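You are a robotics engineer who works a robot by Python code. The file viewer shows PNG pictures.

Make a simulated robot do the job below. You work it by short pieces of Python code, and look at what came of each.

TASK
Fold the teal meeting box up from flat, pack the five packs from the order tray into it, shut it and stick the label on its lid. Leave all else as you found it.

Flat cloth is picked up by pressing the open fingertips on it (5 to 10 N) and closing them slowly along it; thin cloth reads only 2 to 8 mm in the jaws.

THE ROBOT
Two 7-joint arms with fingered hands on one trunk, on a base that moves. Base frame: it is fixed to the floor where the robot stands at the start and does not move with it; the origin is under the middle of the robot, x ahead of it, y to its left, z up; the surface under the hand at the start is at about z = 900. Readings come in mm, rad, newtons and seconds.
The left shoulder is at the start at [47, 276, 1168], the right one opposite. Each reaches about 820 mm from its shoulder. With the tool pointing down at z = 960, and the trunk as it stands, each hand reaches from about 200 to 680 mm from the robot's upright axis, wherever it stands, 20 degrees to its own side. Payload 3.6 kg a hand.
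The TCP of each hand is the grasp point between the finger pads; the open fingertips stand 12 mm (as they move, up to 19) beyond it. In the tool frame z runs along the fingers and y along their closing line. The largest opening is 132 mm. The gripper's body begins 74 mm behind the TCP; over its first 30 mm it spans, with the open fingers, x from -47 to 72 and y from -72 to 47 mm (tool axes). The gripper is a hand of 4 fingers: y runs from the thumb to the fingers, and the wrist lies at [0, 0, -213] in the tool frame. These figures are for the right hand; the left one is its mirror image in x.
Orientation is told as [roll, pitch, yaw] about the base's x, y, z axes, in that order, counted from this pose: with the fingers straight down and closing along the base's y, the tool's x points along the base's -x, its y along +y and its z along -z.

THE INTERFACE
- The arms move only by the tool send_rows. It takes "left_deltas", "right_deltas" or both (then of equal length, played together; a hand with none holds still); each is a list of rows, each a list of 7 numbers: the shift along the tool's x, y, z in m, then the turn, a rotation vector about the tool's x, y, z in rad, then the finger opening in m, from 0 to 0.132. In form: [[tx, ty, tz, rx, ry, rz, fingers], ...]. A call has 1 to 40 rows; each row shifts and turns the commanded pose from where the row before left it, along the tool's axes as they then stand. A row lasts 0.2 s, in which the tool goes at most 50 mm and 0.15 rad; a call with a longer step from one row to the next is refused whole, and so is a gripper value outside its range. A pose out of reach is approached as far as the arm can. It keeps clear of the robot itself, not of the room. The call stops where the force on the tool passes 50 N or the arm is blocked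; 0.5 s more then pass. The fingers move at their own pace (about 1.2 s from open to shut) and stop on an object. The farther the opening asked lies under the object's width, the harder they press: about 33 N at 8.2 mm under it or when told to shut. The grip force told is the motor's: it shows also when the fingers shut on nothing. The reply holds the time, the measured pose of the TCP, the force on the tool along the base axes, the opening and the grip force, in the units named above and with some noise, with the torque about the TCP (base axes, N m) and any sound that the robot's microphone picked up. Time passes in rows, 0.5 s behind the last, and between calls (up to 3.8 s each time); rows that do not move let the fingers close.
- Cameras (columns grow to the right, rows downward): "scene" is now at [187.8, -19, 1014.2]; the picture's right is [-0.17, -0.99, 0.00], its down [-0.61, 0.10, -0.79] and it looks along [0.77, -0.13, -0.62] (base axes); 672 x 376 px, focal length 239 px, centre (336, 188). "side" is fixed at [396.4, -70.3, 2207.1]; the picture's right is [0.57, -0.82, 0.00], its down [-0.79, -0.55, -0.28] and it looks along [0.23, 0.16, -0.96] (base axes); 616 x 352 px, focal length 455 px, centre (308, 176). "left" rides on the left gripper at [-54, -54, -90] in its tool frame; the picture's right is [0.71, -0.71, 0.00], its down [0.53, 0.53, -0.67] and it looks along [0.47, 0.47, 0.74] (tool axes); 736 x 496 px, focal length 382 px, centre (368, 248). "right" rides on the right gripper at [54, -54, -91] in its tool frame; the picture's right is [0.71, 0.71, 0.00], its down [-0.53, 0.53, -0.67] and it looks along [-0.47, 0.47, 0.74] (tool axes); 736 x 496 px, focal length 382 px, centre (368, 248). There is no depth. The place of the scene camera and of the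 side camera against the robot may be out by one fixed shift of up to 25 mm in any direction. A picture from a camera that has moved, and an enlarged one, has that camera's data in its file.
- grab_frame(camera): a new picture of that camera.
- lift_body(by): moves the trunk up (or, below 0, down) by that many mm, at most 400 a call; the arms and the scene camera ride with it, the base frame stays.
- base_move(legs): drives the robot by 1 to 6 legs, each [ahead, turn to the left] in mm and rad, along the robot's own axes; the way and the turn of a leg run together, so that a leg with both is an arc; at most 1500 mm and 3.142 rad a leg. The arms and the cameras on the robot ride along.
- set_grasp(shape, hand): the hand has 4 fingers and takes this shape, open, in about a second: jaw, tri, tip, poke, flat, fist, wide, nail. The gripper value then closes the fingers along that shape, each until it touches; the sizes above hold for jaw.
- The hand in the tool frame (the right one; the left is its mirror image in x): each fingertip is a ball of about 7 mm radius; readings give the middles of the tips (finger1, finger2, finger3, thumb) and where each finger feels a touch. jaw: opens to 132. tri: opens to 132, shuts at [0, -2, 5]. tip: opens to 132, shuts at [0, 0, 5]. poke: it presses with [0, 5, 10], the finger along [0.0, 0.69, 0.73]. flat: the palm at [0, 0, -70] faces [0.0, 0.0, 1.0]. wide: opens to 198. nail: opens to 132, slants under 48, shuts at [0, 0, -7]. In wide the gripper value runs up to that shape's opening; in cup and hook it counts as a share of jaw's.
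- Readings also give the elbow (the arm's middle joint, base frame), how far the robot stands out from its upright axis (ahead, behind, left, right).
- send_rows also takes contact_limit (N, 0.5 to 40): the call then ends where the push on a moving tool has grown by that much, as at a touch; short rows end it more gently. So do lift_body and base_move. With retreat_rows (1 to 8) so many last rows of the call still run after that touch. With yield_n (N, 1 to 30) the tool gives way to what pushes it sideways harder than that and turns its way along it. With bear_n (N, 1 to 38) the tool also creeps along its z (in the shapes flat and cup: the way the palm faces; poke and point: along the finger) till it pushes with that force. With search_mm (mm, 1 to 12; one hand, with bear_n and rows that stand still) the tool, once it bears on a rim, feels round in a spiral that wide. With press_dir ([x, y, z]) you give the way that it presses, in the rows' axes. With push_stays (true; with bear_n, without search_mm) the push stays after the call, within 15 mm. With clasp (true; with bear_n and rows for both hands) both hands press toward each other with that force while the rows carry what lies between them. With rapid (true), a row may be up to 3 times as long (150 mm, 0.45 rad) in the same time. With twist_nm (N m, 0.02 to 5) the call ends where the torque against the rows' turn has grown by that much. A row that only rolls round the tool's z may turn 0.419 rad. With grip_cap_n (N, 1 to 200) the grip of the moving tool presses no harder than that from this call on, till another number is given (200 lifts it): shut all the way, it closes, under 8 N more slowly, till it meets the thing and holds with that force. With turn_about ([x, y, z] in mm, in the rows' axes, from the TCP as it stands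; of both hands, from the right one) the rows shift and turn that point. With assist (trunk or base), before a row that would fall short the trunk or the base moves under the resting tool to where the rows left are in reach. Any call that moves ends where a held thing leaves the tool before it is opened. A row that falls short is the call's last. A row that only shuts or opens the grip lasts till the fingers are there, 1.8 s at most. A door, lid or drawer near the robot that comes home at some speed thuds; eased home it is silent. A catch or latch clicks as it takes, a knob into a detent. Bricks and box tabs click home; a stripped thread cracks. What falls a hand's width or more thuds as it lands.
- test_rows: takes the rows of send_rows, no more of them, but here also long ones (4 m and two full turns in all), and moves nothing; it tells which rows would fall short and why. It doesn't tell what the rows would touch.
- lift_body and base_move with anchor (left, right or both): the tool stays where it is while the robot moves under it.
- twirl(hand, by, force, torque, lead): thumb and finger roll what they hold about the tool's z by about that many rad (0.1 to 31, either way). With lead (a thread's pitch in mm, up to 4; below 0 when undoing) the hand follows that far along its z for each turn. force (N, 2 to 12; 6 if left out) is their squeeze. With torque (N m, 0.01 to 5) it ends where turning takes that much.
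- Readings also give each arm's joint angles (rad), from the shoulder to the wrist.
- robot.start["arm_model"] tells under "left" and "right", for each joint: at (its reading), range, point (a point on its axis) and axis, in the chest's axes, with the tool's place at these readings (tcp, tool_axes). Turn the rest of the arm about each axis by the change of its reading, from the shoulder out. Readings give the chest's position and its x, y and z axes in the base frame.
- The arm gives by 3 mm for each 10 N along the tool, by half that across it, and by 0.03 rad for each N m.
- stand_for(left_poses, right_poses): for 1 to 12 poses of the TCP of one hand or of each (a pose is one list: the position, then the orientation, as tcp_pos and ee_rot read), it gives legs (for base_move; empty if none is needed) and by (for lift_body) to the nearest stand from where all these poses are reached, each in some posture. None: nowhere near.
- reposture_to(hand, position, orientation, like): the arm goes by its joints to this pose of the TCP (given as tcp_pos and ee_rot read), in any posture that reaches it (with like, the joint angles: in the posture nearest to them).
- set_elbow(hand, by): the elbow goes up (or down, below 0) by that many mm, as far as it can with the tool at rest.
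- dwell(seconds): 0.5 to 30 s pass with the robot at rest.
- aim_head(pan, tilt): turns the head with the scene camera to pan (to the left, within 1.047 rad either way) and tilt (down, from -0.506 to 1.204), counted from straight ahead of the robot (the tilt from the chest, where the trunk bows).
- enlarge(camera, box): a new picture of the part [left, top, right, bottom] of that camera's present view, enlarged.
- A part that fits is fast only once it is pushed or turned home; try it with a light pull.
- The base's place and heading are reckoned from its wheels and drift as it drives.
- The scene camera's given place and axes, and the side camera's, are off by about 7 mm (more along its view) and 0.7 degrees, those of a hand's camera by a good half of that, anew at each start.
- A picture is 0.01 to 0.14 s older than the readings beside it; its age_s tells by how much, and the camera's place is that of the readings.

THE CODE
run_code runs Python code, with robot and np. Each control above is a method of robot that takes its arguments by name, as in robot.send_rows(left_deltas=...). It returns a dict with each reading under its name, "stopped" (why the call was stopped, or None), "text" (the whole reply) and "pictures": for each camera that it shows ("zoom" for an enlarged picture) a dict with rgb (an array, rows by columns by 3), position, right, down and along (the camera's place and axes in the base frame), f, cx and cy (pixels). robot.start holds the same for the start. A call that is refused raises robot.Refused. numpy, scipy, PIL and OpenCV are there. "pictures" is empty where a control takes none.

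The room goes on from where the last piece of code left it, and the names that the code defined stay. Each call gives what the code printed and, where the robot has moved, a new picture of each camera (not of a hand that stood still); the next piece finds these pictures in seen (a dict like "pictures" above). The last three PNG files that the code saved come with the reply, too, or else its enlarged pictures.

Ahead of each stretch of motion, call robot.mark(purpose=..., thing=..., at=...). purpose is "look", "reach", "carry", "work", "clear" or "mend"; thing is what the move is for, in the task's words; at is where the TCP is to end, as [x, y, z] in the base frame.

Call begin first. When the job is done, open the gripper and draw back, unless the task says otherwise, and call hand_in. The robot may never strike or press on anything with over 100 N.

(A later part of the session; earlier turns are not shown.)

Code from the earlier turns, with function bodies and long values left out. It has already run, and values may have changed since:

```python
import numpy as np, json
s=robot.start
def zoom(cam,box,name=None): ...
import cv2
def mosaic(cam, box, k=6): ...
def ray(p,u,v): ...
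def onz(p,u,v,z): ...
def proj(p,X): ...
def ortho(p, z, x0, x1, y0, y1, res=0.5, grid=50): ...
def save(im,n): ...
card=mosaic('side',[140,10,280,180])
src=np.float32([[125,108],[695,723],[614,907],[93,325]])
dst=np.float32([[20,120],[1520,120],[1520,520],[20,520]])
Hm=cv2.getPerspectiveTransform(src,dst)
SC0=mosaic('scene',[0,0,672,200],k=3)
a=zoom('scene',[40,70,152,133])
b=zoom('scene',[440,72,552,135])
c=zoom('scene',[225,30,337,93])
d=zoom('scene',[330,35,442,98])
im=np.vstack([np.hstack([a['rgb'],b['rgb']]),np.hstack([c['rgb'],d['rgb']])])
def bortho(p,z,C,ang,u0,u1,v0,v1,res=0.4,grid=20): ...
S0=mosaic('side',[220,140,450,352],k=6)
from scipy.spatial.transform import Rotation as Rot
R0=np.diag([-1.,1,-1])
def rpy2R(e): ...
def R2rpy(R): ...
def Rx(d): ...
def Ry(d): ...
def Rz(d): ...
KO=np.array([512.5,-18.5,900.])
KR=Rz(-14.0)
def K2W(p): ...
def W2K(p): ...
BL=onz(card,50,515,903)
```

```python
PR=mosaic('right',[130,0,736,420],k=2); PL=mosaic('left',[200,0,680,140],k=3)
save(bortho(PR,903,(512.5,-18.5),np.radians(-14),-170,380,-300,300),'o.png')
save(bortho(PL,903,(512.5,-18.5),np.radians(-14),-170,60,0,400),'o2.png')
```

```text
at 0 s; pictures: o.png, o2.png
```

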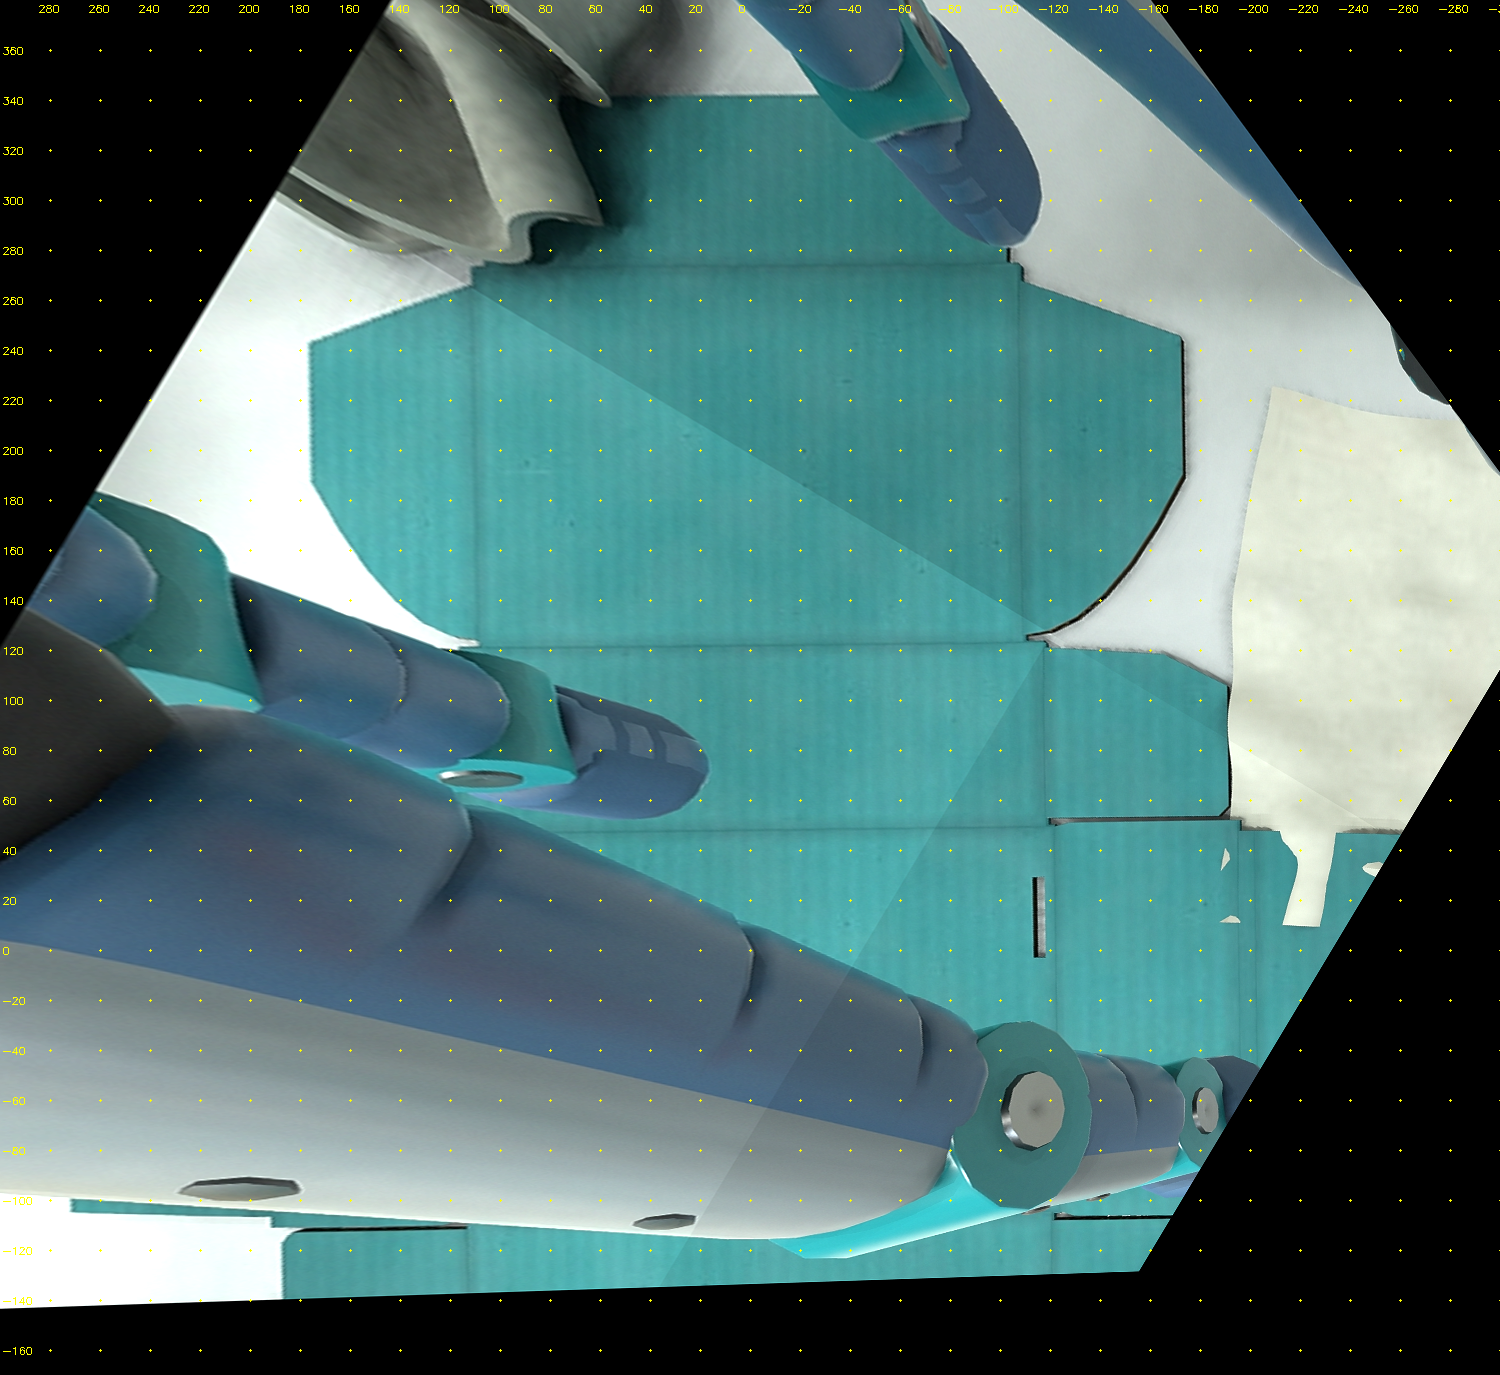

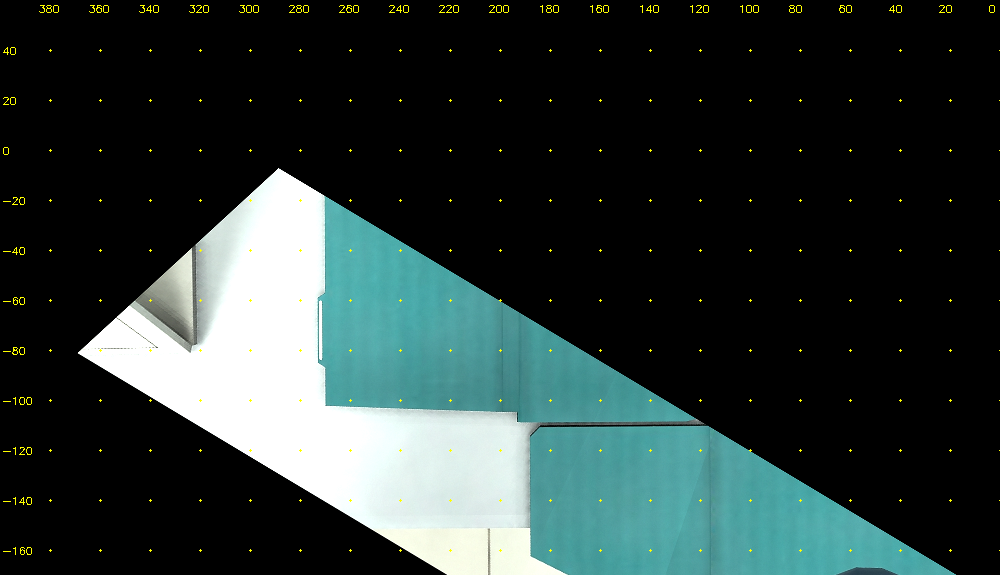

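```python
from scipy.optimize import least_squares
KO=np.array([483.8,-11.8,900.])
def corr(p,c):
    # c: shift (base axes) and small rotation in the camera's own axes
    A=np.stack([p['right'],p['down'],p['along']],1)
    A2=A@Rot.from_rotvec(c[3:6]).as_matrix()
    d=dict(p); d.update(position=np.array(p['position'])+c[:3],right=A2[:,0],down=A2[:,1],along=A2[:,2]); return d
sc_pts=[((382,465),(-150,115.5)),((1208,490),(-150,-115.5)),((526,365),(-76.5,115.5)),((1176,377),(-76.5,-115.5)),((697,245),(76.5,115.5)),((1139,251),(76.5,-115.5)),((146,347),(-71,269.5)),((413,244),(71,269.5)),((748,213),(150,107.5)),((1128,217),(150,-107.5)),((1104,170),(300,-107.5)),((199,428),(-132,187.5)),((1457,464),(-132,-187.5))]
def f(c): 
    q=corr(SC0,c); return np.concatenate([proj(q,K2W([a,b,3]))-np.array(uv) for uv,(a,b) in sc_pts])
r=least_squares(f,np.zeros(6)); CSC=r.x; print(CSC[:3],np.degrees(CSC[3:]),r.fun)
q=corr(SC0,CSC)
# height of right tip, given its plan position
for nm,uv,pl in [('Rtip',(1631,370),(-71,-269.5)),('Rtipb',(1457,252),(71,-269.5)),('Ltip',(146,347),(-71,269.5)),('Ltipb',(413,244),(71,269.5)),('wingL',(700,190),(215,171.5)),('wingR',(1205,192),(215,-171.5)),('earBL',(574,238),(84,187.5))]:
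    rr=least_squares(lambda z:proj(q,K2W([pl[0],pl[1],z[0]]))-np.array(uv),[3.]); print(nm,rr.x,rr.fun)
CSD=np.r_[KR@np.array([-29.5,-0.5,0]),0,0,0]
T0=mosaic('side',[245,40,365,150],k=6)
save(cv2.resize(T0['rgb'],None,fx=2,fy=2,interpolation=cv2.INTER_CUBIC),'z0.png')
T1=mosaic('scene',[60,15,220,75],k=6)
save(cv2.resize(T1['rgb'],None,fx=2,fy=2,interpolation=cv2.INTER_CUBIC),'z1.png')
```

```text
[-25.92  12.99  -7.52] [-0.38  0.52  0.63] [ -3.17   1.35   0.63   1.36   4.45  -3.44  -1.    -1.01   1.63   0.32  -0.29   0.47  -0.04  -0.07  -0.64   0.22  11.55  -0.71 -13.03  -0.59  -0.16  -1.81
  -0.83   1.26   1.15   0.34]
Rtip [5.97] [2.1  1.19]
Rtipb [6.63] [-2.04 -0.75]
Ltip [2.98] [ 0.01 -0.01]
Ltipb [2.96] [-0.6  0.3]
wingL [2.01] [-0.42  0.1 ]
wingR [3.74] [2.13 0.33]
earBL [3.82] [-0.28  0.1 ]
at 0 s; pictures: z0.png, z1.png
```

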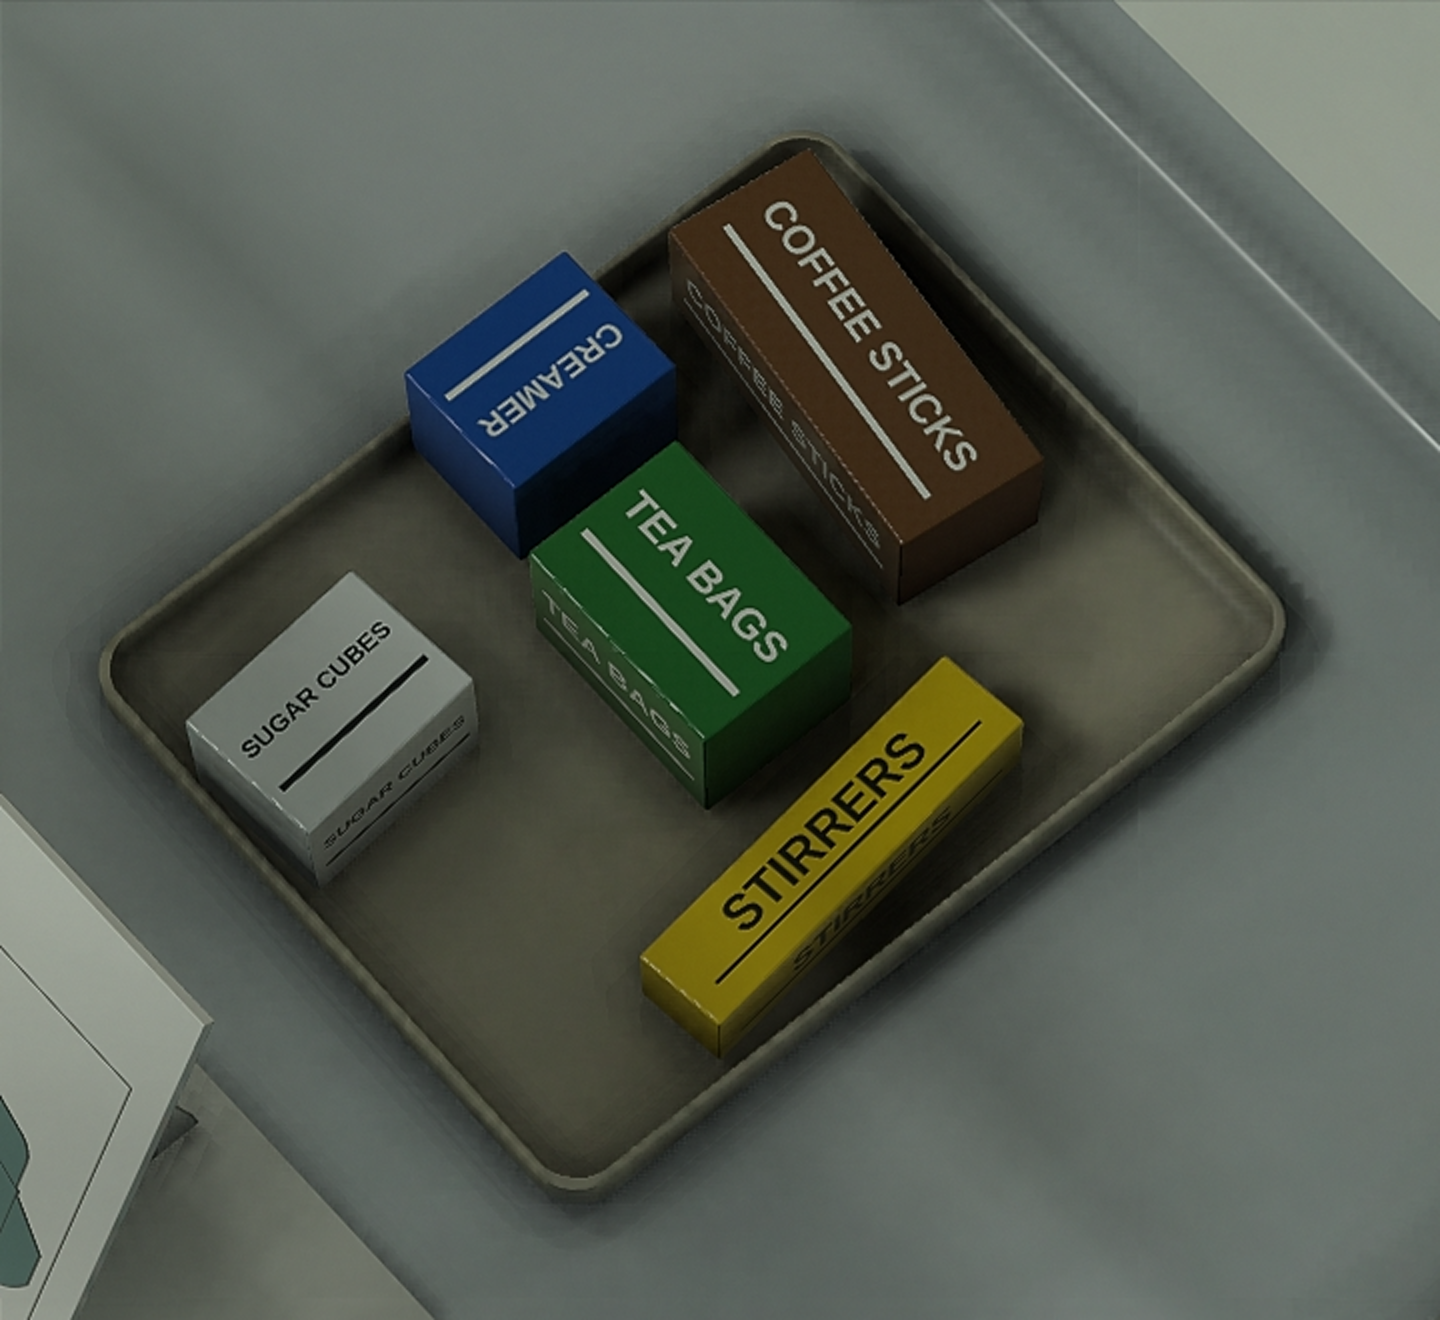

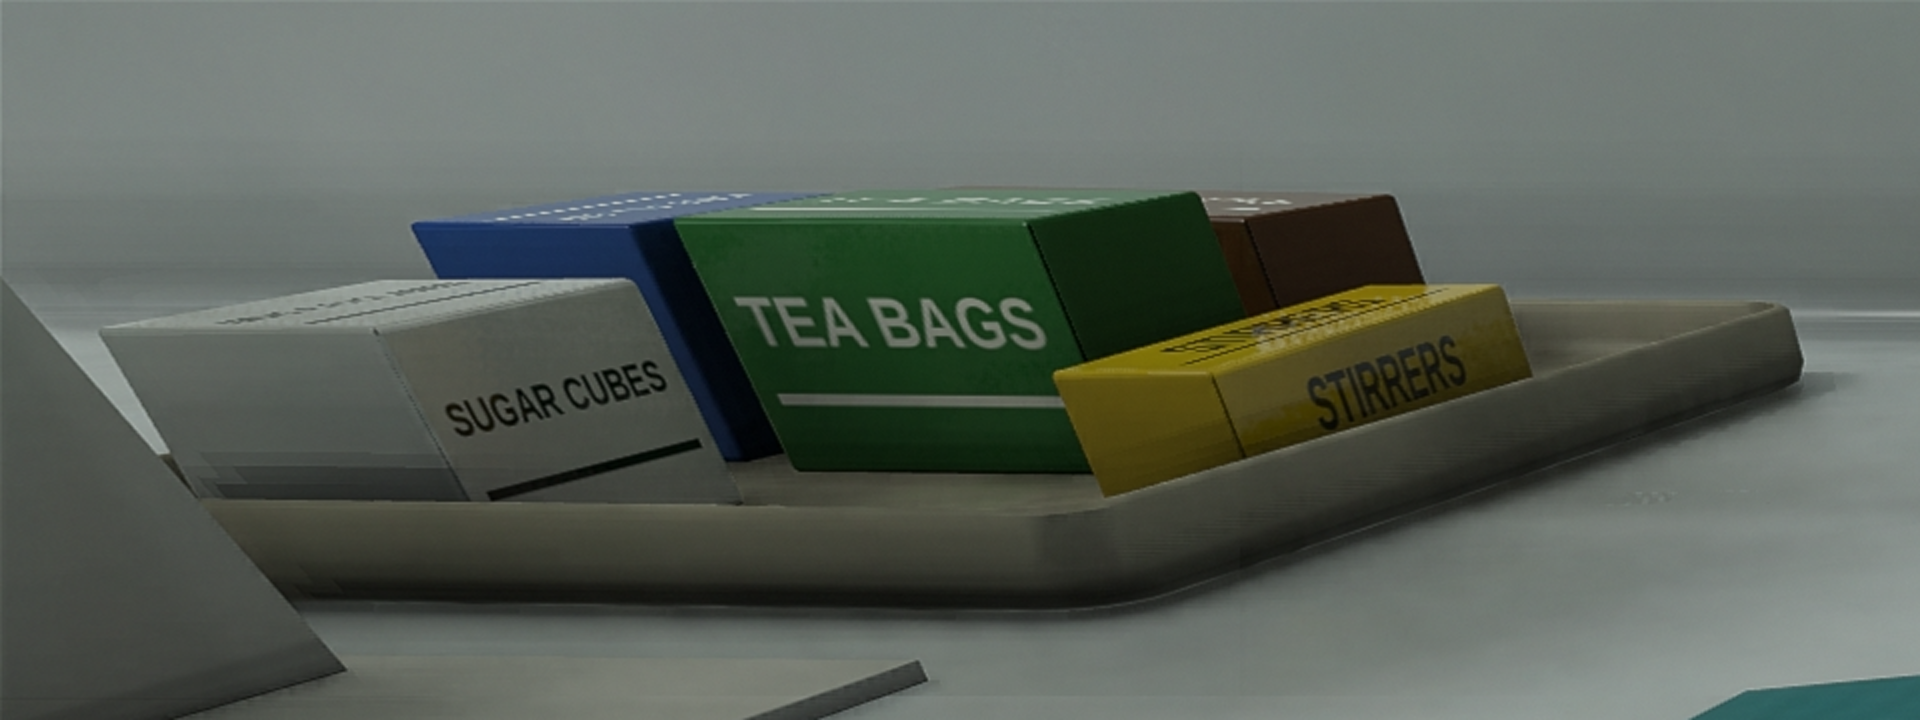

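```python
def tri(obs):
    A=np.zeros((3,3)); b=np.zeros(3)
    for p,u,v in obs:
        d=ray(p,u,v); M=np.eye(3)-np.outer(d,d); A+=M; b+=M@np.array(p['position'])
    X=np.linalg.solve(A,b)
    return X,[np.linalg.norm(np.cross(X-np.array(p['position']),ray(p,u,v))) for p,u,v in obs]
CSD=np.r_[KR@np.array([-29.5,-0.5,0]),0,0,0]
t0=corr(T0,CSD); t1=corr(T1,CSC)
packs_px=dict(
 sugar=dict(top=[(186,722),(352,572),(473,679),(312,829)],sc=[(0,(100,329)),(3,(377,329)),(2,(633,281))],bot=(3,(321,886))),
 tea=dict(top=[(530,556),(677,441),(852,622),(708,733)],sc=[(0,(674,222)),(3,(1028,222)),(2,(1197,192))],bot=(3,(707,811))),
 creamer=dict(top=[(404,374),(566,251),(677,367),(515,486)],sc=[(0,(411,224)),(3,(630,224))],bot=(3,(520,558))),
 coffee=dict(top=[(668,231),(810,148),(1044,459),(902,540)],sc=[(3,(1243,219)),(2,(1392,196))],bot=(3,(899,605))),
 stir=dict(top=[(641,958),(946,656),(1023,721),(720,1022)],sc=[(0,(1053,373)),(3,(1212,372)),(2,(1502,286))],bot=(3,(720,1058))))
PK={}
for n,d in packs_px.items():
    zs=[]
    for i,uv in d['sc']:
        X,e=tri([(t0,d['top'][i][0]/2,d['top'][i][1]/2),(t1,uv[0]/2,uv[1]/2)]); zs.append(X[2]); 
    z=np.mean(zs)
    P=np.array([W2K(onz(t0,u/2,v/2,z)) for u,v in d['top']])
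    e1=(P[1]-P[0]+P[2]-P[3])/2; e2=(P[3]-P[0]+P[2]-P[1])/2
    i,uv=d['bot']; rr=least_squares(lambda zz:proj(t0,K2W([P[i,0],P[i,1],zz[0]]))-np.array(uv)/2,[3.])
    PK[n]=dict(c=P.mean(0),a=np.linalg.norm(e1),b=np.linalg.norm(e2),ang=np.degrees(np.arctan2(e1[1],e1[0])))
    print(n,np.round(zs,1),np.round(e,1),PK[n],'bottom',rr.x)
for n,d in PK.items():
    p=K2W(d['c']-[0,0,20])
    for tilt in (0,30,45):
        R=KR@Rz(20)@Ry(-tilt)@R0
        r=robot.stand_for(left_poses=[list(p)+list(R2rpy(R))])
        print(n,tilt,r['text'][:200].replace('\n',' | '))
```

```text
sugar [940.4 939.9 940. ] [0.3 0.3] {'c': array([223.8 , 460.8 ,  40.11]), 'a': np.float64(58.42079527541961), 'b': np.float64(43.85944901685449), 'ang': np.float64(4.929090441450746)} bottom [5.1]
tea [945.7 945.7 946. ] [0.3 0.3] {'c': array([311.98, 422.42,  45.84]), 'a': np.float64(48.81482894347553), 'b': np.float64(67.70643820116379), 'ang': np.float64(-0.19463973200637422)} bottom [-0.73]
creamer [944.3 944.3] [0.3 0.3] {'c': array([323.64, 495.83,  44.3 ]), 'a': np.float64(54.28545995191359), 'b': np.float64(43.95487122658321), 'ang': np.float64(-0.7631266810001763)} bottom [4.78]
coffee [938.8 938.9] [0.1 0.1] {'c': array([392.22, 450.55,  38.82]), 'a': np.float64(44.090389380865105), 'b': np.float64(108.63846139042681), 'ang': np.float64(-8.085766531713533)} bottom [2.39]
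stir [928.2 928.  927.9] [0.3 0.3] {'c': array([299.18, 352.25,  28.05]), 'a': np.float64(114.32111018502621), 'b': np.float64(26.712445473687687), 'ang': np.float64(6.174099162662731)} bottom [4.]
sugar 0 legs: [[0.0, 1.25], [237.2, 0.0], [0.0, -2.297]] | by: 0.0
sugar 30 legs: [[0.0, 0.785], [106.1, 0.0], [0.0, -1.309]] | by: 0.0
sugar 45 legs: [[0.0, 0.785], [106.1, 0.0], [0.0, -1.047]] | by: 0.0
tea 0 legs: [[0.0, 0.983], [270.4, 0.0], [0.0, -2.553]] | by: 0.0
tea 30 legs: [[0.0, 1.107], [167.7, 0.0], [0.0, -2.154]] | by: 0.0
tea 45 legs: [[0.0, 0.785], [106.1, 0.0], [0.0, -1.309]] | by: -100.0
creamer 0 legs: [[0.0, 1.19], [403.9, 0.0], [0.0, -2.761]] | by: 0.0
creamer 30 legs: [[0.0, 1.25], [237.2, 0.0], [0.0, -2.297]] | by: 0.0
creamer 45 legs: [[0.0, 0.785], [212.1, 0.0], [0.0, -1.047]] | by: -200.0
coffee 0 legs: [[0.0, 1.166], [571.2, 0.0], [0.0, -2.737]] | by: 0.0
coffee 30 legs: [[0.0, 0.983], [270.4, 0.0], [0.0, -2.553]] | by: 0.0
coffee 45 legs: [[0.0, 1.107], [167.7, 0.0], [0.0, -2.154]] | by: -100.0
stir 0 legs: [[0.0, 0.983], [270.4, 0.0], [0.0, -2.553]] | by: 0.0
stir 30 legs: [[0.0, 0.785], [106.1, 0.0], [0.0, -1.309]] | by: -100.0
stir 45 legs: [[0.0, 0.785], [106.1, 0.0], [0.0, -1.309]] | by: 0.0
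at 0 s; pictures: scene, side
```

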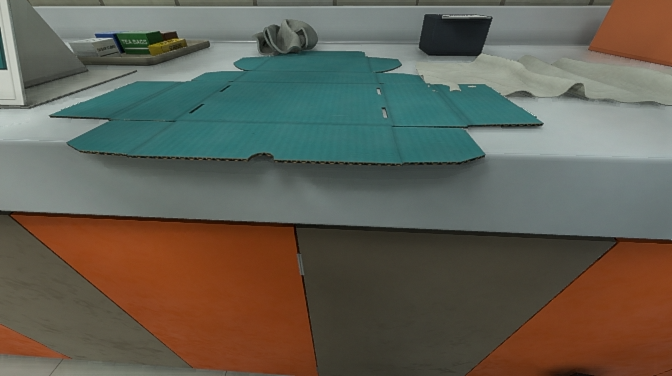

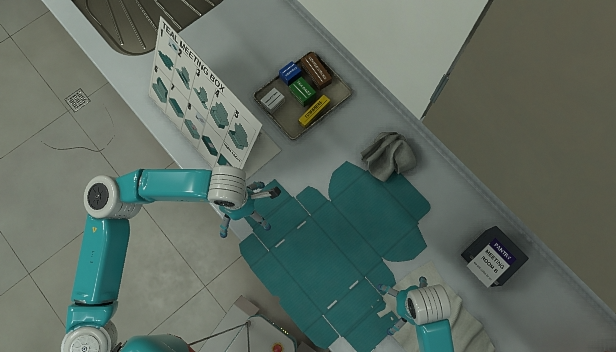

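```python
lib=r'''
from scipy.spatial.transform import Slerp
from scipy.interpolate import PchipInterpolator, CubicSpline
AM=robot.start['arm_model']
ST={}
def upd(r):
    for k,v in r.items():
        if k not in('pictures',): ST[k]=v
    if r.get('pictures'): PIC.update(r['pictures'])
    return r
PIC={}
def pose(h):  # in K
    return W2K(ST[h+'_tcp_pos']), KR.T@rpy2R(ST[h+'_ee_rot'])
def tips(h):
    p,R=pose(h); return p+np.array(ST[h+'_fingertips'])@R.T
def show(r=None,hands=('left','right')):
    if r is not None:
        upd(r); print('t',r.get('time_s'),'stopped:',r.get('stopped'))
        skip=('time_s','left_','right_','trunk travel','robot x','stands out','chest','head pan')
        for l in r['text'].split('\n'):
            if (not l.startswith(skip)) or ('touch' in l): print('  >',l[:400])
    for h in hands:
        p,R=pose(h)
        print(h[0].upper(),'p',p.round(1),'z',R[:,2].round(2),'y',R[:,1].round(2),'F',(np.array(ST[h+'_contact_force'])@KR).round(1),'g',ST[h+'_grip_width'],ST[h+'_grasp_force'],ST[h+'_shape'],'q',np.round(ST[h+'_joint angles'],2),'elb',W2K(ST[h+'_elbow']).round(0))
        print('   tips',tips(h).round(1).tolist())
def fk(h,q):
    m=AM[h]; R=np.eye(3); t=np.zeros(3); pts=[]; axs=[]
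    for i in range(7):
        a=np.array(m['axis'][i]); p=np.array(m['point'][i])
        pts.append(R@p+t); axs.append(R@a)
        Ri=Rot.from_rotvec(a*(q[i]-m['at'][i])).as_matrix()
        t=t+R@(p-Ri@p); R=R@Ri
    return R@np.array(m['tcp'])+t, R@np.array(m['tool_axes']).T, np.array(pts), np.array(axs)
def chest():
    return W2K(ST['chest position']), KR.T@np.array(ST['chest axes']).T
def ik(h,p,R,q0,ch=None,it=60):
    cp,cR=ch or chest()
    pt=cR.T@(np.array(p)-cp); Rt=cR.T@R
    lo,hi=np.array(AM[h]['range']).T; q=np.array(q0,float)
    for k in range(it):
        pp,RR,pts,axs=fk(h,q)
        e=np.r_[(pt-pp)/300,Rot.from_matrix(Rt@RR.T).as_rotvec()]
        if np.linalg.norm(e)<1e-4: break
        J=np.vstack([np.cross(axs,pp-pts).T/300,axs.T])
        free=np.ones(7,bool)
        for _ in range(3):
            Jf=J*free; dq=Jf.T@np.linalg.solve(Jf@Jf.T+1e-3*np.eye(6),e)
            bad=((q+dq>hi)&(q>=hi-1e-6))|((q+dq<lo)&(q<=lo+1e-6))
            if not bad.any(): break
            free&=~bad
        n=np.abs(dq).max(); q=np.clip(q+dq*min(1,0.3/n),lo,hi)
    pp,RR,pts,axs=fk(h,q)
    return q,np.linalg.norm(pt-pp),np.degrees(Rot.from_matrix(Rt@RR.T).magnitude()),pts@cR.T+cp
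def ori(yaw=0,tu=0,tv=0):
    # tool pointing down, turned by yaw about its axis; then fingers swung toward +u by tu and toward +v by tv (deg)
    d=np.array([np.tan(np.radians(tu)),np.tan(np.radians(tv)),-1.]); d/=np.linalg.norm(d)
    ax=np.cross([0,0,-1.],d); n=np.linalg.norm(ax)
    T=Rot.from_rotvec(ax/n*np.arccos(-d[2])).as_matrix() if n>1e-9 else np.eye(3)
    return T@Rz(yaw)@R0
def oriz(d,yaw=0):
    d=np.array(d,float); d/=np.linalg.norm(d)
    ax=np.cross([0,0,-1.],d); n=np.linalg.norm(ax)
    T=Rot.from_rotvec(ax/n*np.arccos(-d[2])).as_matrix() if n>1e-9 else np.eye(3)
    return T@Rz(yaw)@R0
def ang(Ra,Rb): return Rot.from_matrix(Ra.T@Rb).magnitude()
def mkpath(start,keys,v=150,w=0.6,n=None,ease=True,smooth=True):
    # keys: (p,R,g[,v]); returns the poses row by row
    P=[np.array(start[0],float)];Rs=[start[1]];G=[start[2]];T=[0.]
    for k in keys:
        p=np.array(k[0],float); R=Rs[-1] if k[1] is None else k[1]; g=G[-1] if (len(k)<3 or k[2] is None) else k[2]
        vv=k[3] if len(k)>3 else v
        T.append(T[-1]+max(np.linalg.norm(p-P[-1])/vv,ang(Rs[-1],R)/w,abs(g-G[-1])/110,0.02)); P.append(p);Rs.append(R);G.append(g)
    T=np.array(T);P=np.array(P)
    N=n or max(1,int(np.ceil(T[-1]/0.2))+(1 if ease else 0))
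    while True:
        wts=np.ones(N)
        if ease and N>=3: wts[0]=wts[-1]=0.5
        ts=np.clip(np.cumsum(wts)/wts.sum()*T[-1],0,T[-1])
        pp=PchipInterpolator(T,P)(ts) if (smooth and len(T)>2) else np.stack([np.interp(ts,T,P[:,i]) for i in range(3)],1)
        RR=Slerp(T,Rot.from_matrix(np.array(Rs)))(ts).as_matrix(); gg=np.interp(ts,T,G)
        out=list(zip(pp,RR,gg)); prev=[start]+out[:-1]
        if all(np.linalg.norm(a[0]-b[0])<49 and ang(a[1],b[1])<0.148 for a,b in zip(out,prev)): return out
        N+=1
GC={'left':132.,'right':132.}
def cur(h):
    p,R=pose(h); return (p,R,GC[h])
def torows(start,path):
    rows=[];p,R=start[0],start[1]
    for q,S,g in path:
        rows.append([float(x) for x in np.r_[R.T@(q-p)/1000,Rot.from_matrix(R.T@S).as_rotvec(),max(0,g)/1000]]); p,R=q,S
    return rows
def pad(L,R):
    if L and R:
        n=max(len(L),len(R)); L=L+[L[-1]]*(n-len(L)); R=R+[R[-1]]*(n-len(R))
    return L,R
def test(L=None,R=None):
    L,R=pad(L,R); kw={}
    for h,P in(('left',L),('right',R)):
        if P:
            if len(P)>40:
                idx=np.unique(np.linspace(0,len(P)-1,40).round().astype(int)); P=[P[i] for i in idx]
            kw[h+'_deltas']=torows(cur(h),P)
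    r=robot.test_rows(**kw); print('TEST',r['text'][:700]); return r
def play(L=None,R=None,quiet=False,starts=None,**kw):
    L,R=pad(L,R); rows={}
    for h,P in(('left',L),('right',R)):
        if P: rows[h]=torows((starts or {}).get(h) or cur(h),P)
    n=len(next(iter(rows.values()))); k=int(np.ceil(n/40)); ch=int(np.ceil(n/k))
    for i in range(0,n,ch):
        r=upd(robot.send_rows(**{h+'_deltas':v[i:i+ch] for h,v in rows.items()},**kw))
        for h,v in rows.items(): GC[h]=v[min(i+ch,n)-1][6]*1000
        if r['stopped']: break
    if not quiet or r['stopped']: show(r,hands=list(rows))
    return r
def mark(purpose,thing,at): robot.mark(purpose=purpose,thing=thing,at=[float(x) for x in K2W(at).round(0)])
'''
exec(lib); upd(s)
print(chest(),W2K([0,0,900]))
for h in('left','right'):
    p,R=pose(h); print(ik(h,p,R,ST[h+'_joint angles']))
tests=[('left',[0,-60,10],ori(0)),('left',[0,-130,10],ori(0)),('left',[80,120,40],ori(0,0,-30)),('left',[-80,170,5],ori(0,20,0)),
('right',[0,-20,10],ori(0)),('right',[250,-240,5],ori(0,10,20)),('right',[-150,-120,-8],ori(-90,15,0)),('right',[80,-260,40],ori(0,0,30)),('right',[76,-80,280],ori(0,20,20)),('right',[130,-160,60],ori(90,-10,20))]
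for fwd in (0,40):
  for lift in (50,150,250):
    ch=(np.array([-472+fwd+7.7,-106-5,247+lift]),np.array(s['chest axes']).T)
    print(fwd,lift,[ (round(r[1]),round(r[2]),round(abs(r[0][5]),1),round(r[0][3],1)) for r in (ik(h,p,R,s[h+'_joint angles'],ch) for h,p,R in tests)])
```

```text
(array([-464.84, -103.63,  247.2 ]), array([[ 0.97, -0.24,  0.03],
       [ 0.24,  0.97,  0.01],
       [-0.03,  0.  ,  1.  ]])) [-472.28 -105.59    0.  ]
(array([ 1.61,  0.91, -0.95,  1.57, -1.38,  1.94, -0.5 ]), np.float64(0.003548966065176258), np.float64(0.0006625141312160182), array([[-498.5 ,  109.15,  248.14],
       [-493.48,  174.11,  267.49],
       [-430.5 ,  241.39,  283.78],
       [-264.95,  378.54,  332.24],
       [-186.77,  336.36,  370.34],
       [ -62.38,  202.23,  440.4 ],
       [ -62.56,  202.12,  385.37]]))
(array([ 1.33,  0.84, -0.73,  1.46,  1.45, -2.  , -0.74]), np.float64(0.003532354570752768), np.float64(0.0004083868640967105), array([[-394.62, -307.29,  248.14],
       [-359.93, -364.1 ,  262.2 ],
       [-272.13, -395.68,  256.04],
       [ -57.35, -444.93,  254.23],
       [   8.86, -383.84,  289.24],
       [  94.  , -227.28,  370.5 ],
       [  93.96, -227.33,  315.57]]))
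0 50 [(0, 0, np.float64(1.5), np.float64(1.4)), (0, 0, np.float64(1.5), np.float64(1.2)), (0, 0, np.float64(1.3), np.float64(1.3)), (0, 0, np.float64(1.3), np.float64(2.3)), (0, 0, np.float64(1.6), np.float64(0.9)), (56, 2, np.float64(1.2), np.float64(0.3)), (0, 0, np.float64(2.0), np.float64(2.0)), (0, 0, np.float64(1.5), np.float64(1.3)), (0, 0, np.float64(1.6), np.float64(1.3)), (11, 1, np.float64(1.5), np.float64(0.0))]
0 150 [(0, 0, np.float64(1.4), np.float64(1.3)), (0, 0, np.float64(1.3), np.float64(1.0)), (0, 0, np.float64(1.2), np.float64(1.1)), (0, 0, np.float64(1.2), np.float64(2.1)), (0, 0, np.float64(1.4), np.float64(0.5)), (89, 3, np.float64(1.1), np.float64(0.4)), (0, 0, np.float64(1.8), np.float64(1.8)), (0, 0, np.float64(1.3), np.float64(1.1)), (0, 0, np.float64(1.5), np.float64(1.4)), (28, 1, np.float64(1.4), np.float64(0.0))]
0 250 [(0, 0, np.float64(1.2), np.float64(0.9)), (0, 0, np.float64(1.2), np.float64(0.5)), (0, 0, np.float64(1.1), np.float64(0.7)), (0, 0, np.float64(1.0), np.float64(1.8)), (43, 3, np.float64(1.2), np.float64(0.3)), (138, 2, np.float64(0.9), np.float64(0.4)), (0, 0, np.float64(1.5), np.float64(1.6)), (0, 0, np.float64(1.2), np.float64(0.7)), (0, 0, np.float64(1.4), np.float64(1.4)), (59, 1, np.float64(1.2), np.float64(0.1))]
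40 50 [(0, 0, np.float64(1.5), np.float64(1.6)), (0, 0, np.float64(1.5), np.float64(1.4)), (0, 0, np.float64(1.3), np.float64(1.5)), (0, 0, np.float64(1.4), np.float64(2.5)), (0, 0, np.float64(1.6), np.float64(1.1)), (16, 1, np.float64(1.2), np.float64(0.4)), (0, 0, np.float64(2.0), np.float64(2.1)), (0, 0, np.float64(1.5), np.float64(1.5)), (0, 0, np.float64(1.7), np.float64(1.5)), (0, 0, np.float64(1.6), np.float64(0.8))]
40 150 [(0, 0, np.float64(1.4), np.float64(1.5)), (0, 0, np.float64(1.4), np.float64(1.2)), (0, 0, np.float64(1.2), np.float64(1.3)), (0, 0, np.float64(1.2), np.float64(2.3)), (0, 0, np.float64(1.5), np.float64(0.9)), (46, 1, np.float64(1.0), np.float64(0.4)), (0, 0, np.float64(1.8), np.float64(1.9)), (0, 0, np.float64(1.3), np.float64(1.4)), (0, 0, np.float64(1.6), np.float64(1.6)), (0, 0, np.float64(1.4), np.float64(0.6))]
40 250 [(0, 0, np.float64(1.2), np.float64(1.2)), (0, 0, np.float64(1.2), np.float64(0.9)), (0, 0, np.float64(1.1), np.float64(1.0)), (0, 0, np.float64(1.1), np.float64(2.0)), (35, 3, np.float64(1.1), np.float64(0.1)), (100, 3, np.float64(0.9), np.float64(0.0)), (0, 0, np.float64(1.6), np.float64(1.7)), (0, 0, np.float64(1.1), np.float64(1.1)), (0, 0, np.float64(1.4), np.float64(1.6)), (27, 1, np.float64(1.2), np.float64(0.0))]
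at 0 s; pictures: none, as the robot has not moved
```

```python
mark('reach','teal meeting box',[44,88,227])
r=robot.base_move(legs=[[50,-0.241]]); show(r)
r=robot.lift_body(by=150,anchor='both'); show(r)
print(ST['robot x, y, heading'],chest(),ST['stands out'])
r=robot.aim_head(pan=0.05,tilt=0.72); upd(r)
```

```text
t 1.9 stopped: None
L p [ 48.9 111.2 226.6] z [-0. -0. -1.] y [-0.  1. -0.] F [-0.3 -0.1  0. ] g 131.9 0.1 jaw q [ 1.61  0.9  -0.96  1.57 -1.38  1.94 -0.5 ] elb [-105.  331.  332.]
   tips [[121.0, 111.3, 221.9], [49.0, 183.8, 221.7], [-24.1, 110.5, 221.4], [49.6, 37.5, 221.5]]
R p [  97.9 -342.1  158.6] z [-0.  0. -1.] y [-0.  1.  0.] F [-0.8  0.9  0.4] g 131.7 0.1 jaw q [ 1.33  0.84 -0.73  1.46  1.45 -2.   -0.74] elb [-100. -515.  257.]
   tips [[25.8, -342.2, 154.0], [97.0, -270.6, 153.3], [170.5, -342.3, 153.5], [97.8, -415.2, 153.5]]
t 4.7 stopped: None
L p [ 49.  109.8 225.6] z [-0. -0. -1.] y [-0.  1. -0.] F [ 1.9  0.6 -0.4] g 131.9 0.0 jaw q [ 1.33  0.88 -1.07  1.7  -1.59  1.69 -0.49] elb [-111.  350.  406.]
   tips [[121.1, 109.9, 220.9], [49.0, 182.4, 220.7], [-24.0, 109.1, 220.4], [49.6, 36.1, 220.5]]
R p [  97.1 -342.1  157.8] z [-0.  0. -1.] y [-0.  1.  0.] F [-0.2 -0.6 -1.2] g 131.7 0.1 jaw q [ 1.06  0.79 -0.84  1.48  1.27 -1.74 -0.79] elb [-123. -525.  332.]
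   tips [[25.0, -342.1, 153.2], [96.2, -270.6, 152.5], [169.7, -342.3, 152.7], [97.0, -415.2, 152.7]]
[49.1, 5.9, -0.244] (array([-422.31,  -88.19,  399.2 ]), array([[ 1., -0.,  0.],
       [ 0.,  1., -0.],
       [-0.,  0.,  1.]])) [600.0, 251.0, 504.0, 513.0]
at 6 s; pictures: scene, right, left, side
```

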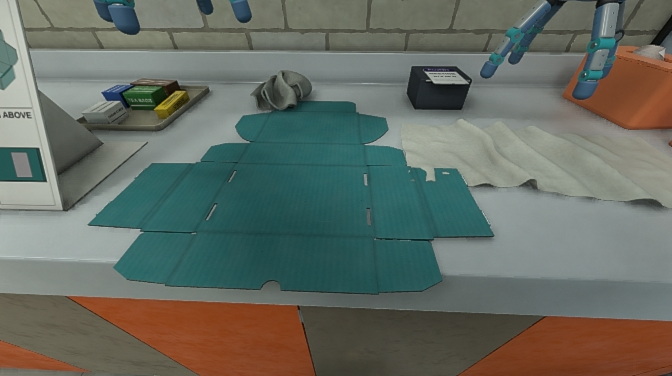

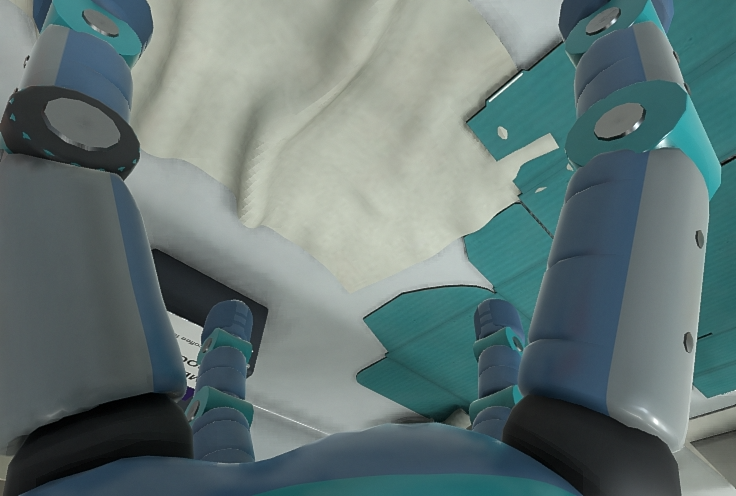

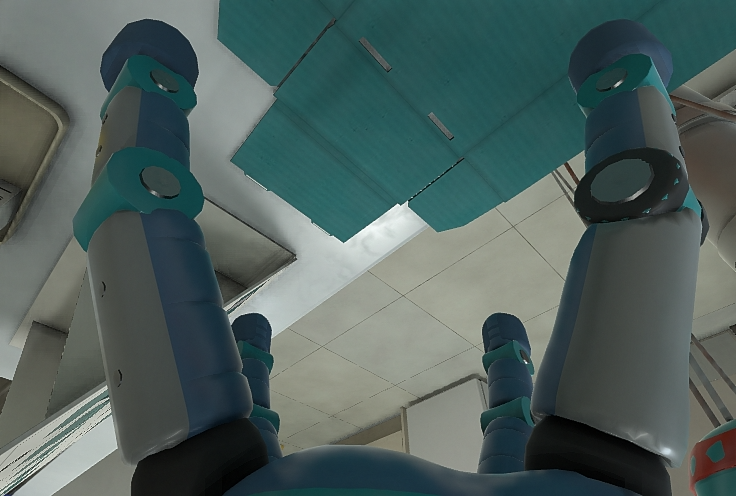

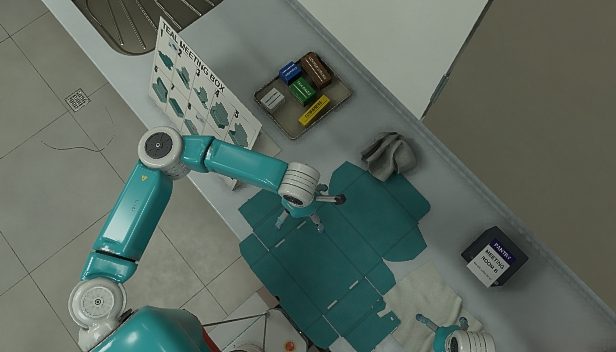

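```python
lib2=r'''
TH=2.7
BOX=dict(u=0.,v=0.,yaw=0.,z=3.,front=0,back=0,lid=0,tuck=0,wL=0,wR=0,eFL=0,eFR=0,eBL=0,eBR=0,sL=0,sR=0,pL=0,pR=0,iL=0,iR=0)
def _h(p,a,deg):
    T=np.eye(4); R=Rot.from_rotvec(np.array(a,float)*np.radians(deg)).as_matrix(); T[:3,:3]=R; T[:3,3]=np.array(p)-R@np.array(p); return T
def boxT(b):
    T=np.eye(4); T[:3,:3]=Rz(b['yaw']); T[:3,3]=[b['u'],b['v'],b['z']]; o={'floor':T}
    hz=-1.35
    o['front']=T@_h([-76.5,0,hz],[0,1,0],b['front']); o['back']=T@_h([76.5,0,hz],[0,-1,0],b['back'])
    o['lid']=o['back']@_h([150,0,hz],[0,-1,0],b['lid']); o['tuck']=o['lid']@_h([300,0,hz],[0,-1,0],b['tuck'])
    for n,sg in(('L',1),('R',-1)):
        o['w'+n]=o['lid']@_h([0,sg*107.5,hz],[sg,0,0],b['w'+n])
        o['eF'+n]=o['front']@_h([0,sg*115.5,hz],[sg,0,0],b['eF'+n]); o['eB'+n]=o['back']@_h([0,sg*115.5,hz],[sg,0,0],b['eB'+n])
        o['s'+n]=T@_h([0,sg*118.3,hz],[sg,0,0],b['s'+n]); o['p'+n]=o['s'+n]@_h([0,sg*192,hz],[sg,0,0],b['p'+n]); o['i'+n]=o['p'+n]@_h([0,sg*198.3,hz],[sg,0,0],b['i'+n])
    return o
POLY={'floor':[(-76.5,-118.3),(-76.5,118.3),(76.5,118.3),(76.5,-118.3)],
'front':[(-76.5,-115.5),(-150,-115.5),(-150,-10.5),(-143,-8),(-139.5,0),(-143,8),(-150,10.5),(-150,115.5),(-76.5,115.5)],
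'back':[(76.5,-115.5),(150,-115.5),(150,115.5),(76.5,115.5)],'lid':[(150,-107.5),(300,-107.5),(300,107.5),(150,107.5)],
'tuck':[(300,-102),(346,-102),(358,-98.5),(365,-91),(367,-82),(367,82),(365,91),(358,98.5),(346,102),(300,102)]}
for n,sg in(('L',1),('R',-1)):
    POLY['w'+n]=[(u,sg*v) for u,v in[(152.5,107.5),(154,118),(158.5,128),(168,139),(181,150),(197,161),(215.5,171.5),(270.5,171.5),(293,107.5)]]
    e=[(80,115.5),(80,184),(84,187.5),(132,187.5),(144.3,162.5),(147.7,115.5)]
    POLY['eB'+n]=[(u,sg*v) for u,v in e]; POLY['eF'+n]=[(-u,sg*v) for u,v in e]
    POLY['s'+n]=[(u,sg*v) for u,v in[(-78,118.3),(-78,192),(78,192),(78,118.3)]]
    POLY['p'+n]=[(u,sg*v) for u,v in[(-74,192),(-74,198.3),(74,198.3),(74,192)]]
    POLY['i'+n]=[(u,sg*v) for u,v in[(-74,198.3),(-71,269.5),(-56,269.5),(-54,272.3),(-28,272.3),(-26,269.5),(26,269.5),(28,272.3),(54,272.3),(56,269.5),(71,269.5),(74,198.3)]]
def bpt(b,n,u,v,w=0.):
    T=boxT(b)[n]; return T[:3,:3]@np.array([u,v,w])+T[:3,3]
def boxpolys(b,w=0.):
    o=boxT(b); out={n:np.array([[u,v,w] for u,v in P])@o[n][:3,:3].T+o[n][:3,3] for n,P in POLY.items()}
    for i,(a,sg) in enumerate([(1,1),(1,-1),(-1,1),(-1,-1)]):
        out['slot%d'%i]=np.array([[a*25,sg*109.5,0],[a*56,sg*109.5,0],[a*56,sg*114.3,0],[a*25,sg*114.3,0]])@o['floor'][:3,:3].T+o['floor'][:3,3]
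    return out
def drawpoly(im,p,P,col,closed=True):
    P=np.array(P); Q=np.vstack([P,P[:1]]) if closed else P
    W=K2W(Q); dep=(W-np.array(p['position']))@np.array(p['along']); uv=proj(p,W)-0.5
    for i in range(len(Q)-1):
        if dep[i]>15 and dep[i+1]>15: cv2.line(im,tuple((uv[i]*16).astype(int)),tuple((uv[i+1]*16).astype(int)),col,1,cv2.LINE_AA,4)
def overlay(p,b=None,gain=1.4,names=None,hands=True):
    im=np.clip(p['rgb'].astype(float)*gain,0,255).astype(np.uint8).copy()
    if b is not False:
        for n,P in boxpolys(b or BOX).items():
            if names is None or n in names: drawpoly(im,p,P,(255,60,60))
    if hands:
        for h in('left','right'):
            for t in tips(h):
                W=K2W(t); d=(W-np.array(p['position']))@np.array(p['along'])
                if d>15:
                    uv=proj(p,W); cv2.circle(im,(int(uv[0]),int(uv[1])),int(7*p['f']/d),(255,255,0),1,cv2.LINE_AA)
    return im
CAL={'scene':CSC,'side':CSD,'left':np.zeros(6),'right':np.zeros(6)}
def view(cam,box=None,k=2):
    if box is None:
        p=PIC[cam]; box=[0,0,p['rgb'].shape[1],p['rgb'].shape[0]]
    return corr(mosaic(cam,box,k),CAL[cam])
def viewat(cam,c,rad,k=None,size=900):
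    p=corr(robot.grab_frame(camera=cam)['pictures'][cam],CAL[cam]); W=K2W(c); uv=proj(p,W); d=(W-p['position'])@p['along']; r=rad*p['f']/d
    H,Wd=p['rgb'].shape[:2]
    box=[max(0,int(uv[0]-r)),max(0,int(uv[1]-r*0.8)),min(Wd,int(uv[0]+r)),min(H,int(uv[1]+r*0.8))]
    k=k or float(np.clip(size/(box[2]-box[0]),1.2,8))
    return view(cam,box,k)
'''
exec(lib2)
A=view('scene',[60,60,560,320],3); save(overlay(A),'z0.png')
B=view('left',[180,0,736,260],2.5); save(overlay(B),'z1.png')
save(zoom('scene',[0,100,150,200])['rgb'],'z2.png')
```

```text
at 6 s; pictures: z0.png, z1.png, z2.png
```

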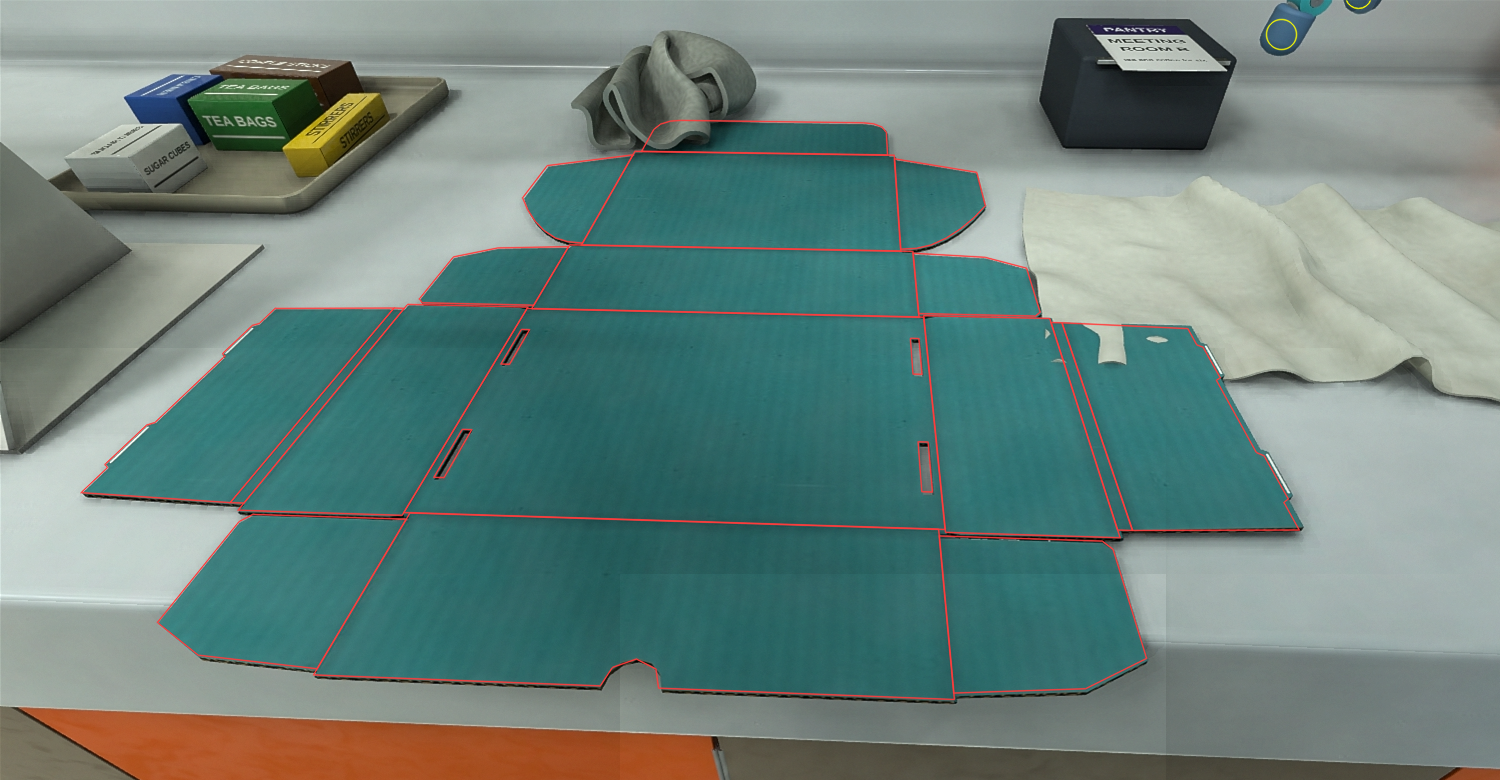

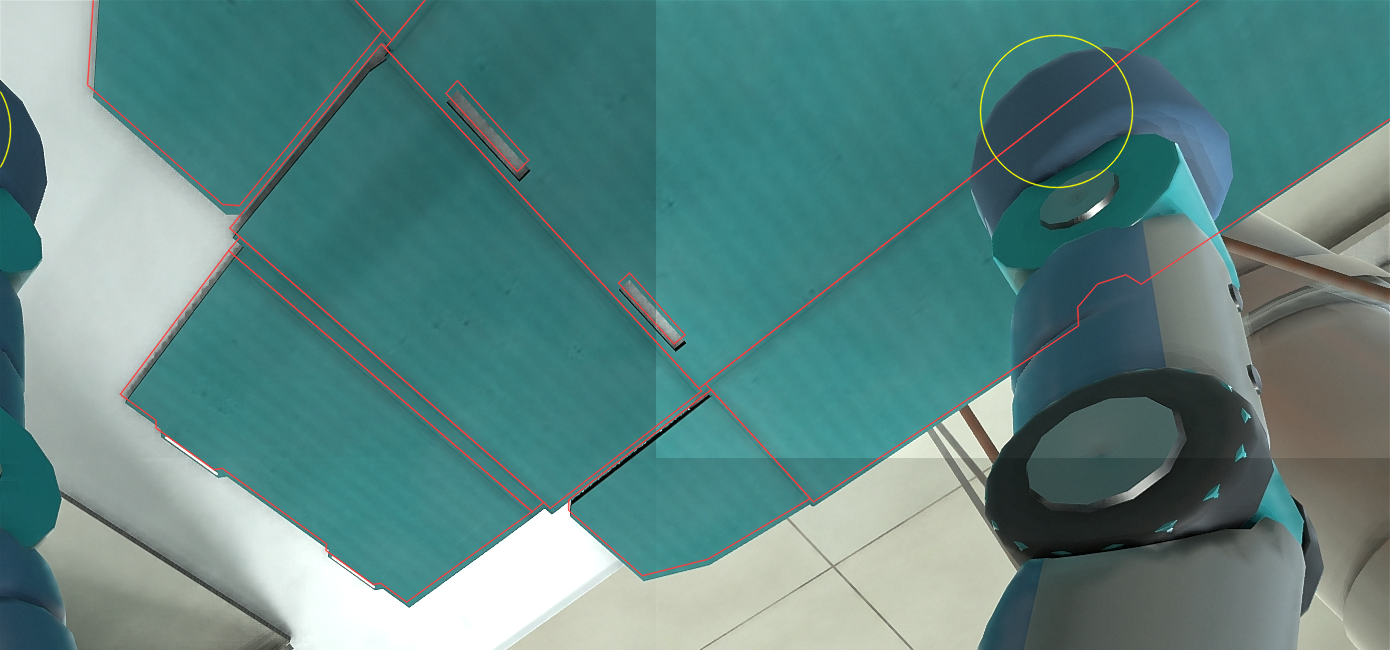

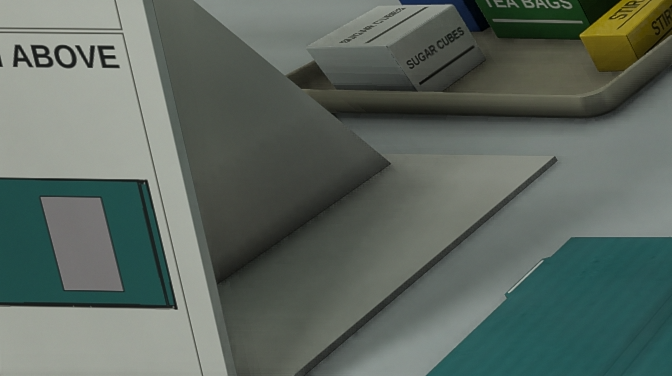

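```python
mark('reach','teal meeting box',[15,30,8])
r=robot.set_grasp(shape='poke',hand='right'); show(r,['right'])
GC['right']=132
RL=ori(135)
L=mkpath(cur('left'),[([20,45,90],ori(110),90),([15,30,20],RL,80)],v=130,w=0.7)
RR=ori(-90,0,12)
Rp=mkpath(cur('right'),[([-60,-270,130],ori(-55,0,8),None),([-165,-170,60],RR,None)],n=len(L))
print(len(L),len(Rp)); test(L,Rp)
```

```text
t 7.4 stopped: None
R p [  97.4 -342.7  159.2] z [-0.  0. -1.] y [-0.  1.  0.] F [-0.  -0.3  0. ] g 0.2 0.1 poke q [ 1.07  0.79 -0.84  1.48  1.27 -1.75 -0.79] elb [-126. -525.  331.]
   tips [[79.5, -343.4, 183.7], [97.9, -324.8, 183.1], [116.1, -342.6, 184.0], [97.0, -343.2, 153.1]]
18 18
TEST every row is in reach
left fingertips at the last pose, as now bent (base frame): [[468.0, 76.0, 916.0], [442.0, -24.0, 916.0], [543.0, -49.0, 916.0], [568.0, 51.0, 916.0]]
right fingertips at the last pose, as now bent (base frame): [[284.0, -125.0, 988.0], [298.0, -146.0, 983.0], [276.0, -159.0, 981.0], [282.0, -136.0, 954.0]]
at 7 s; pictures: scene, right, side
```

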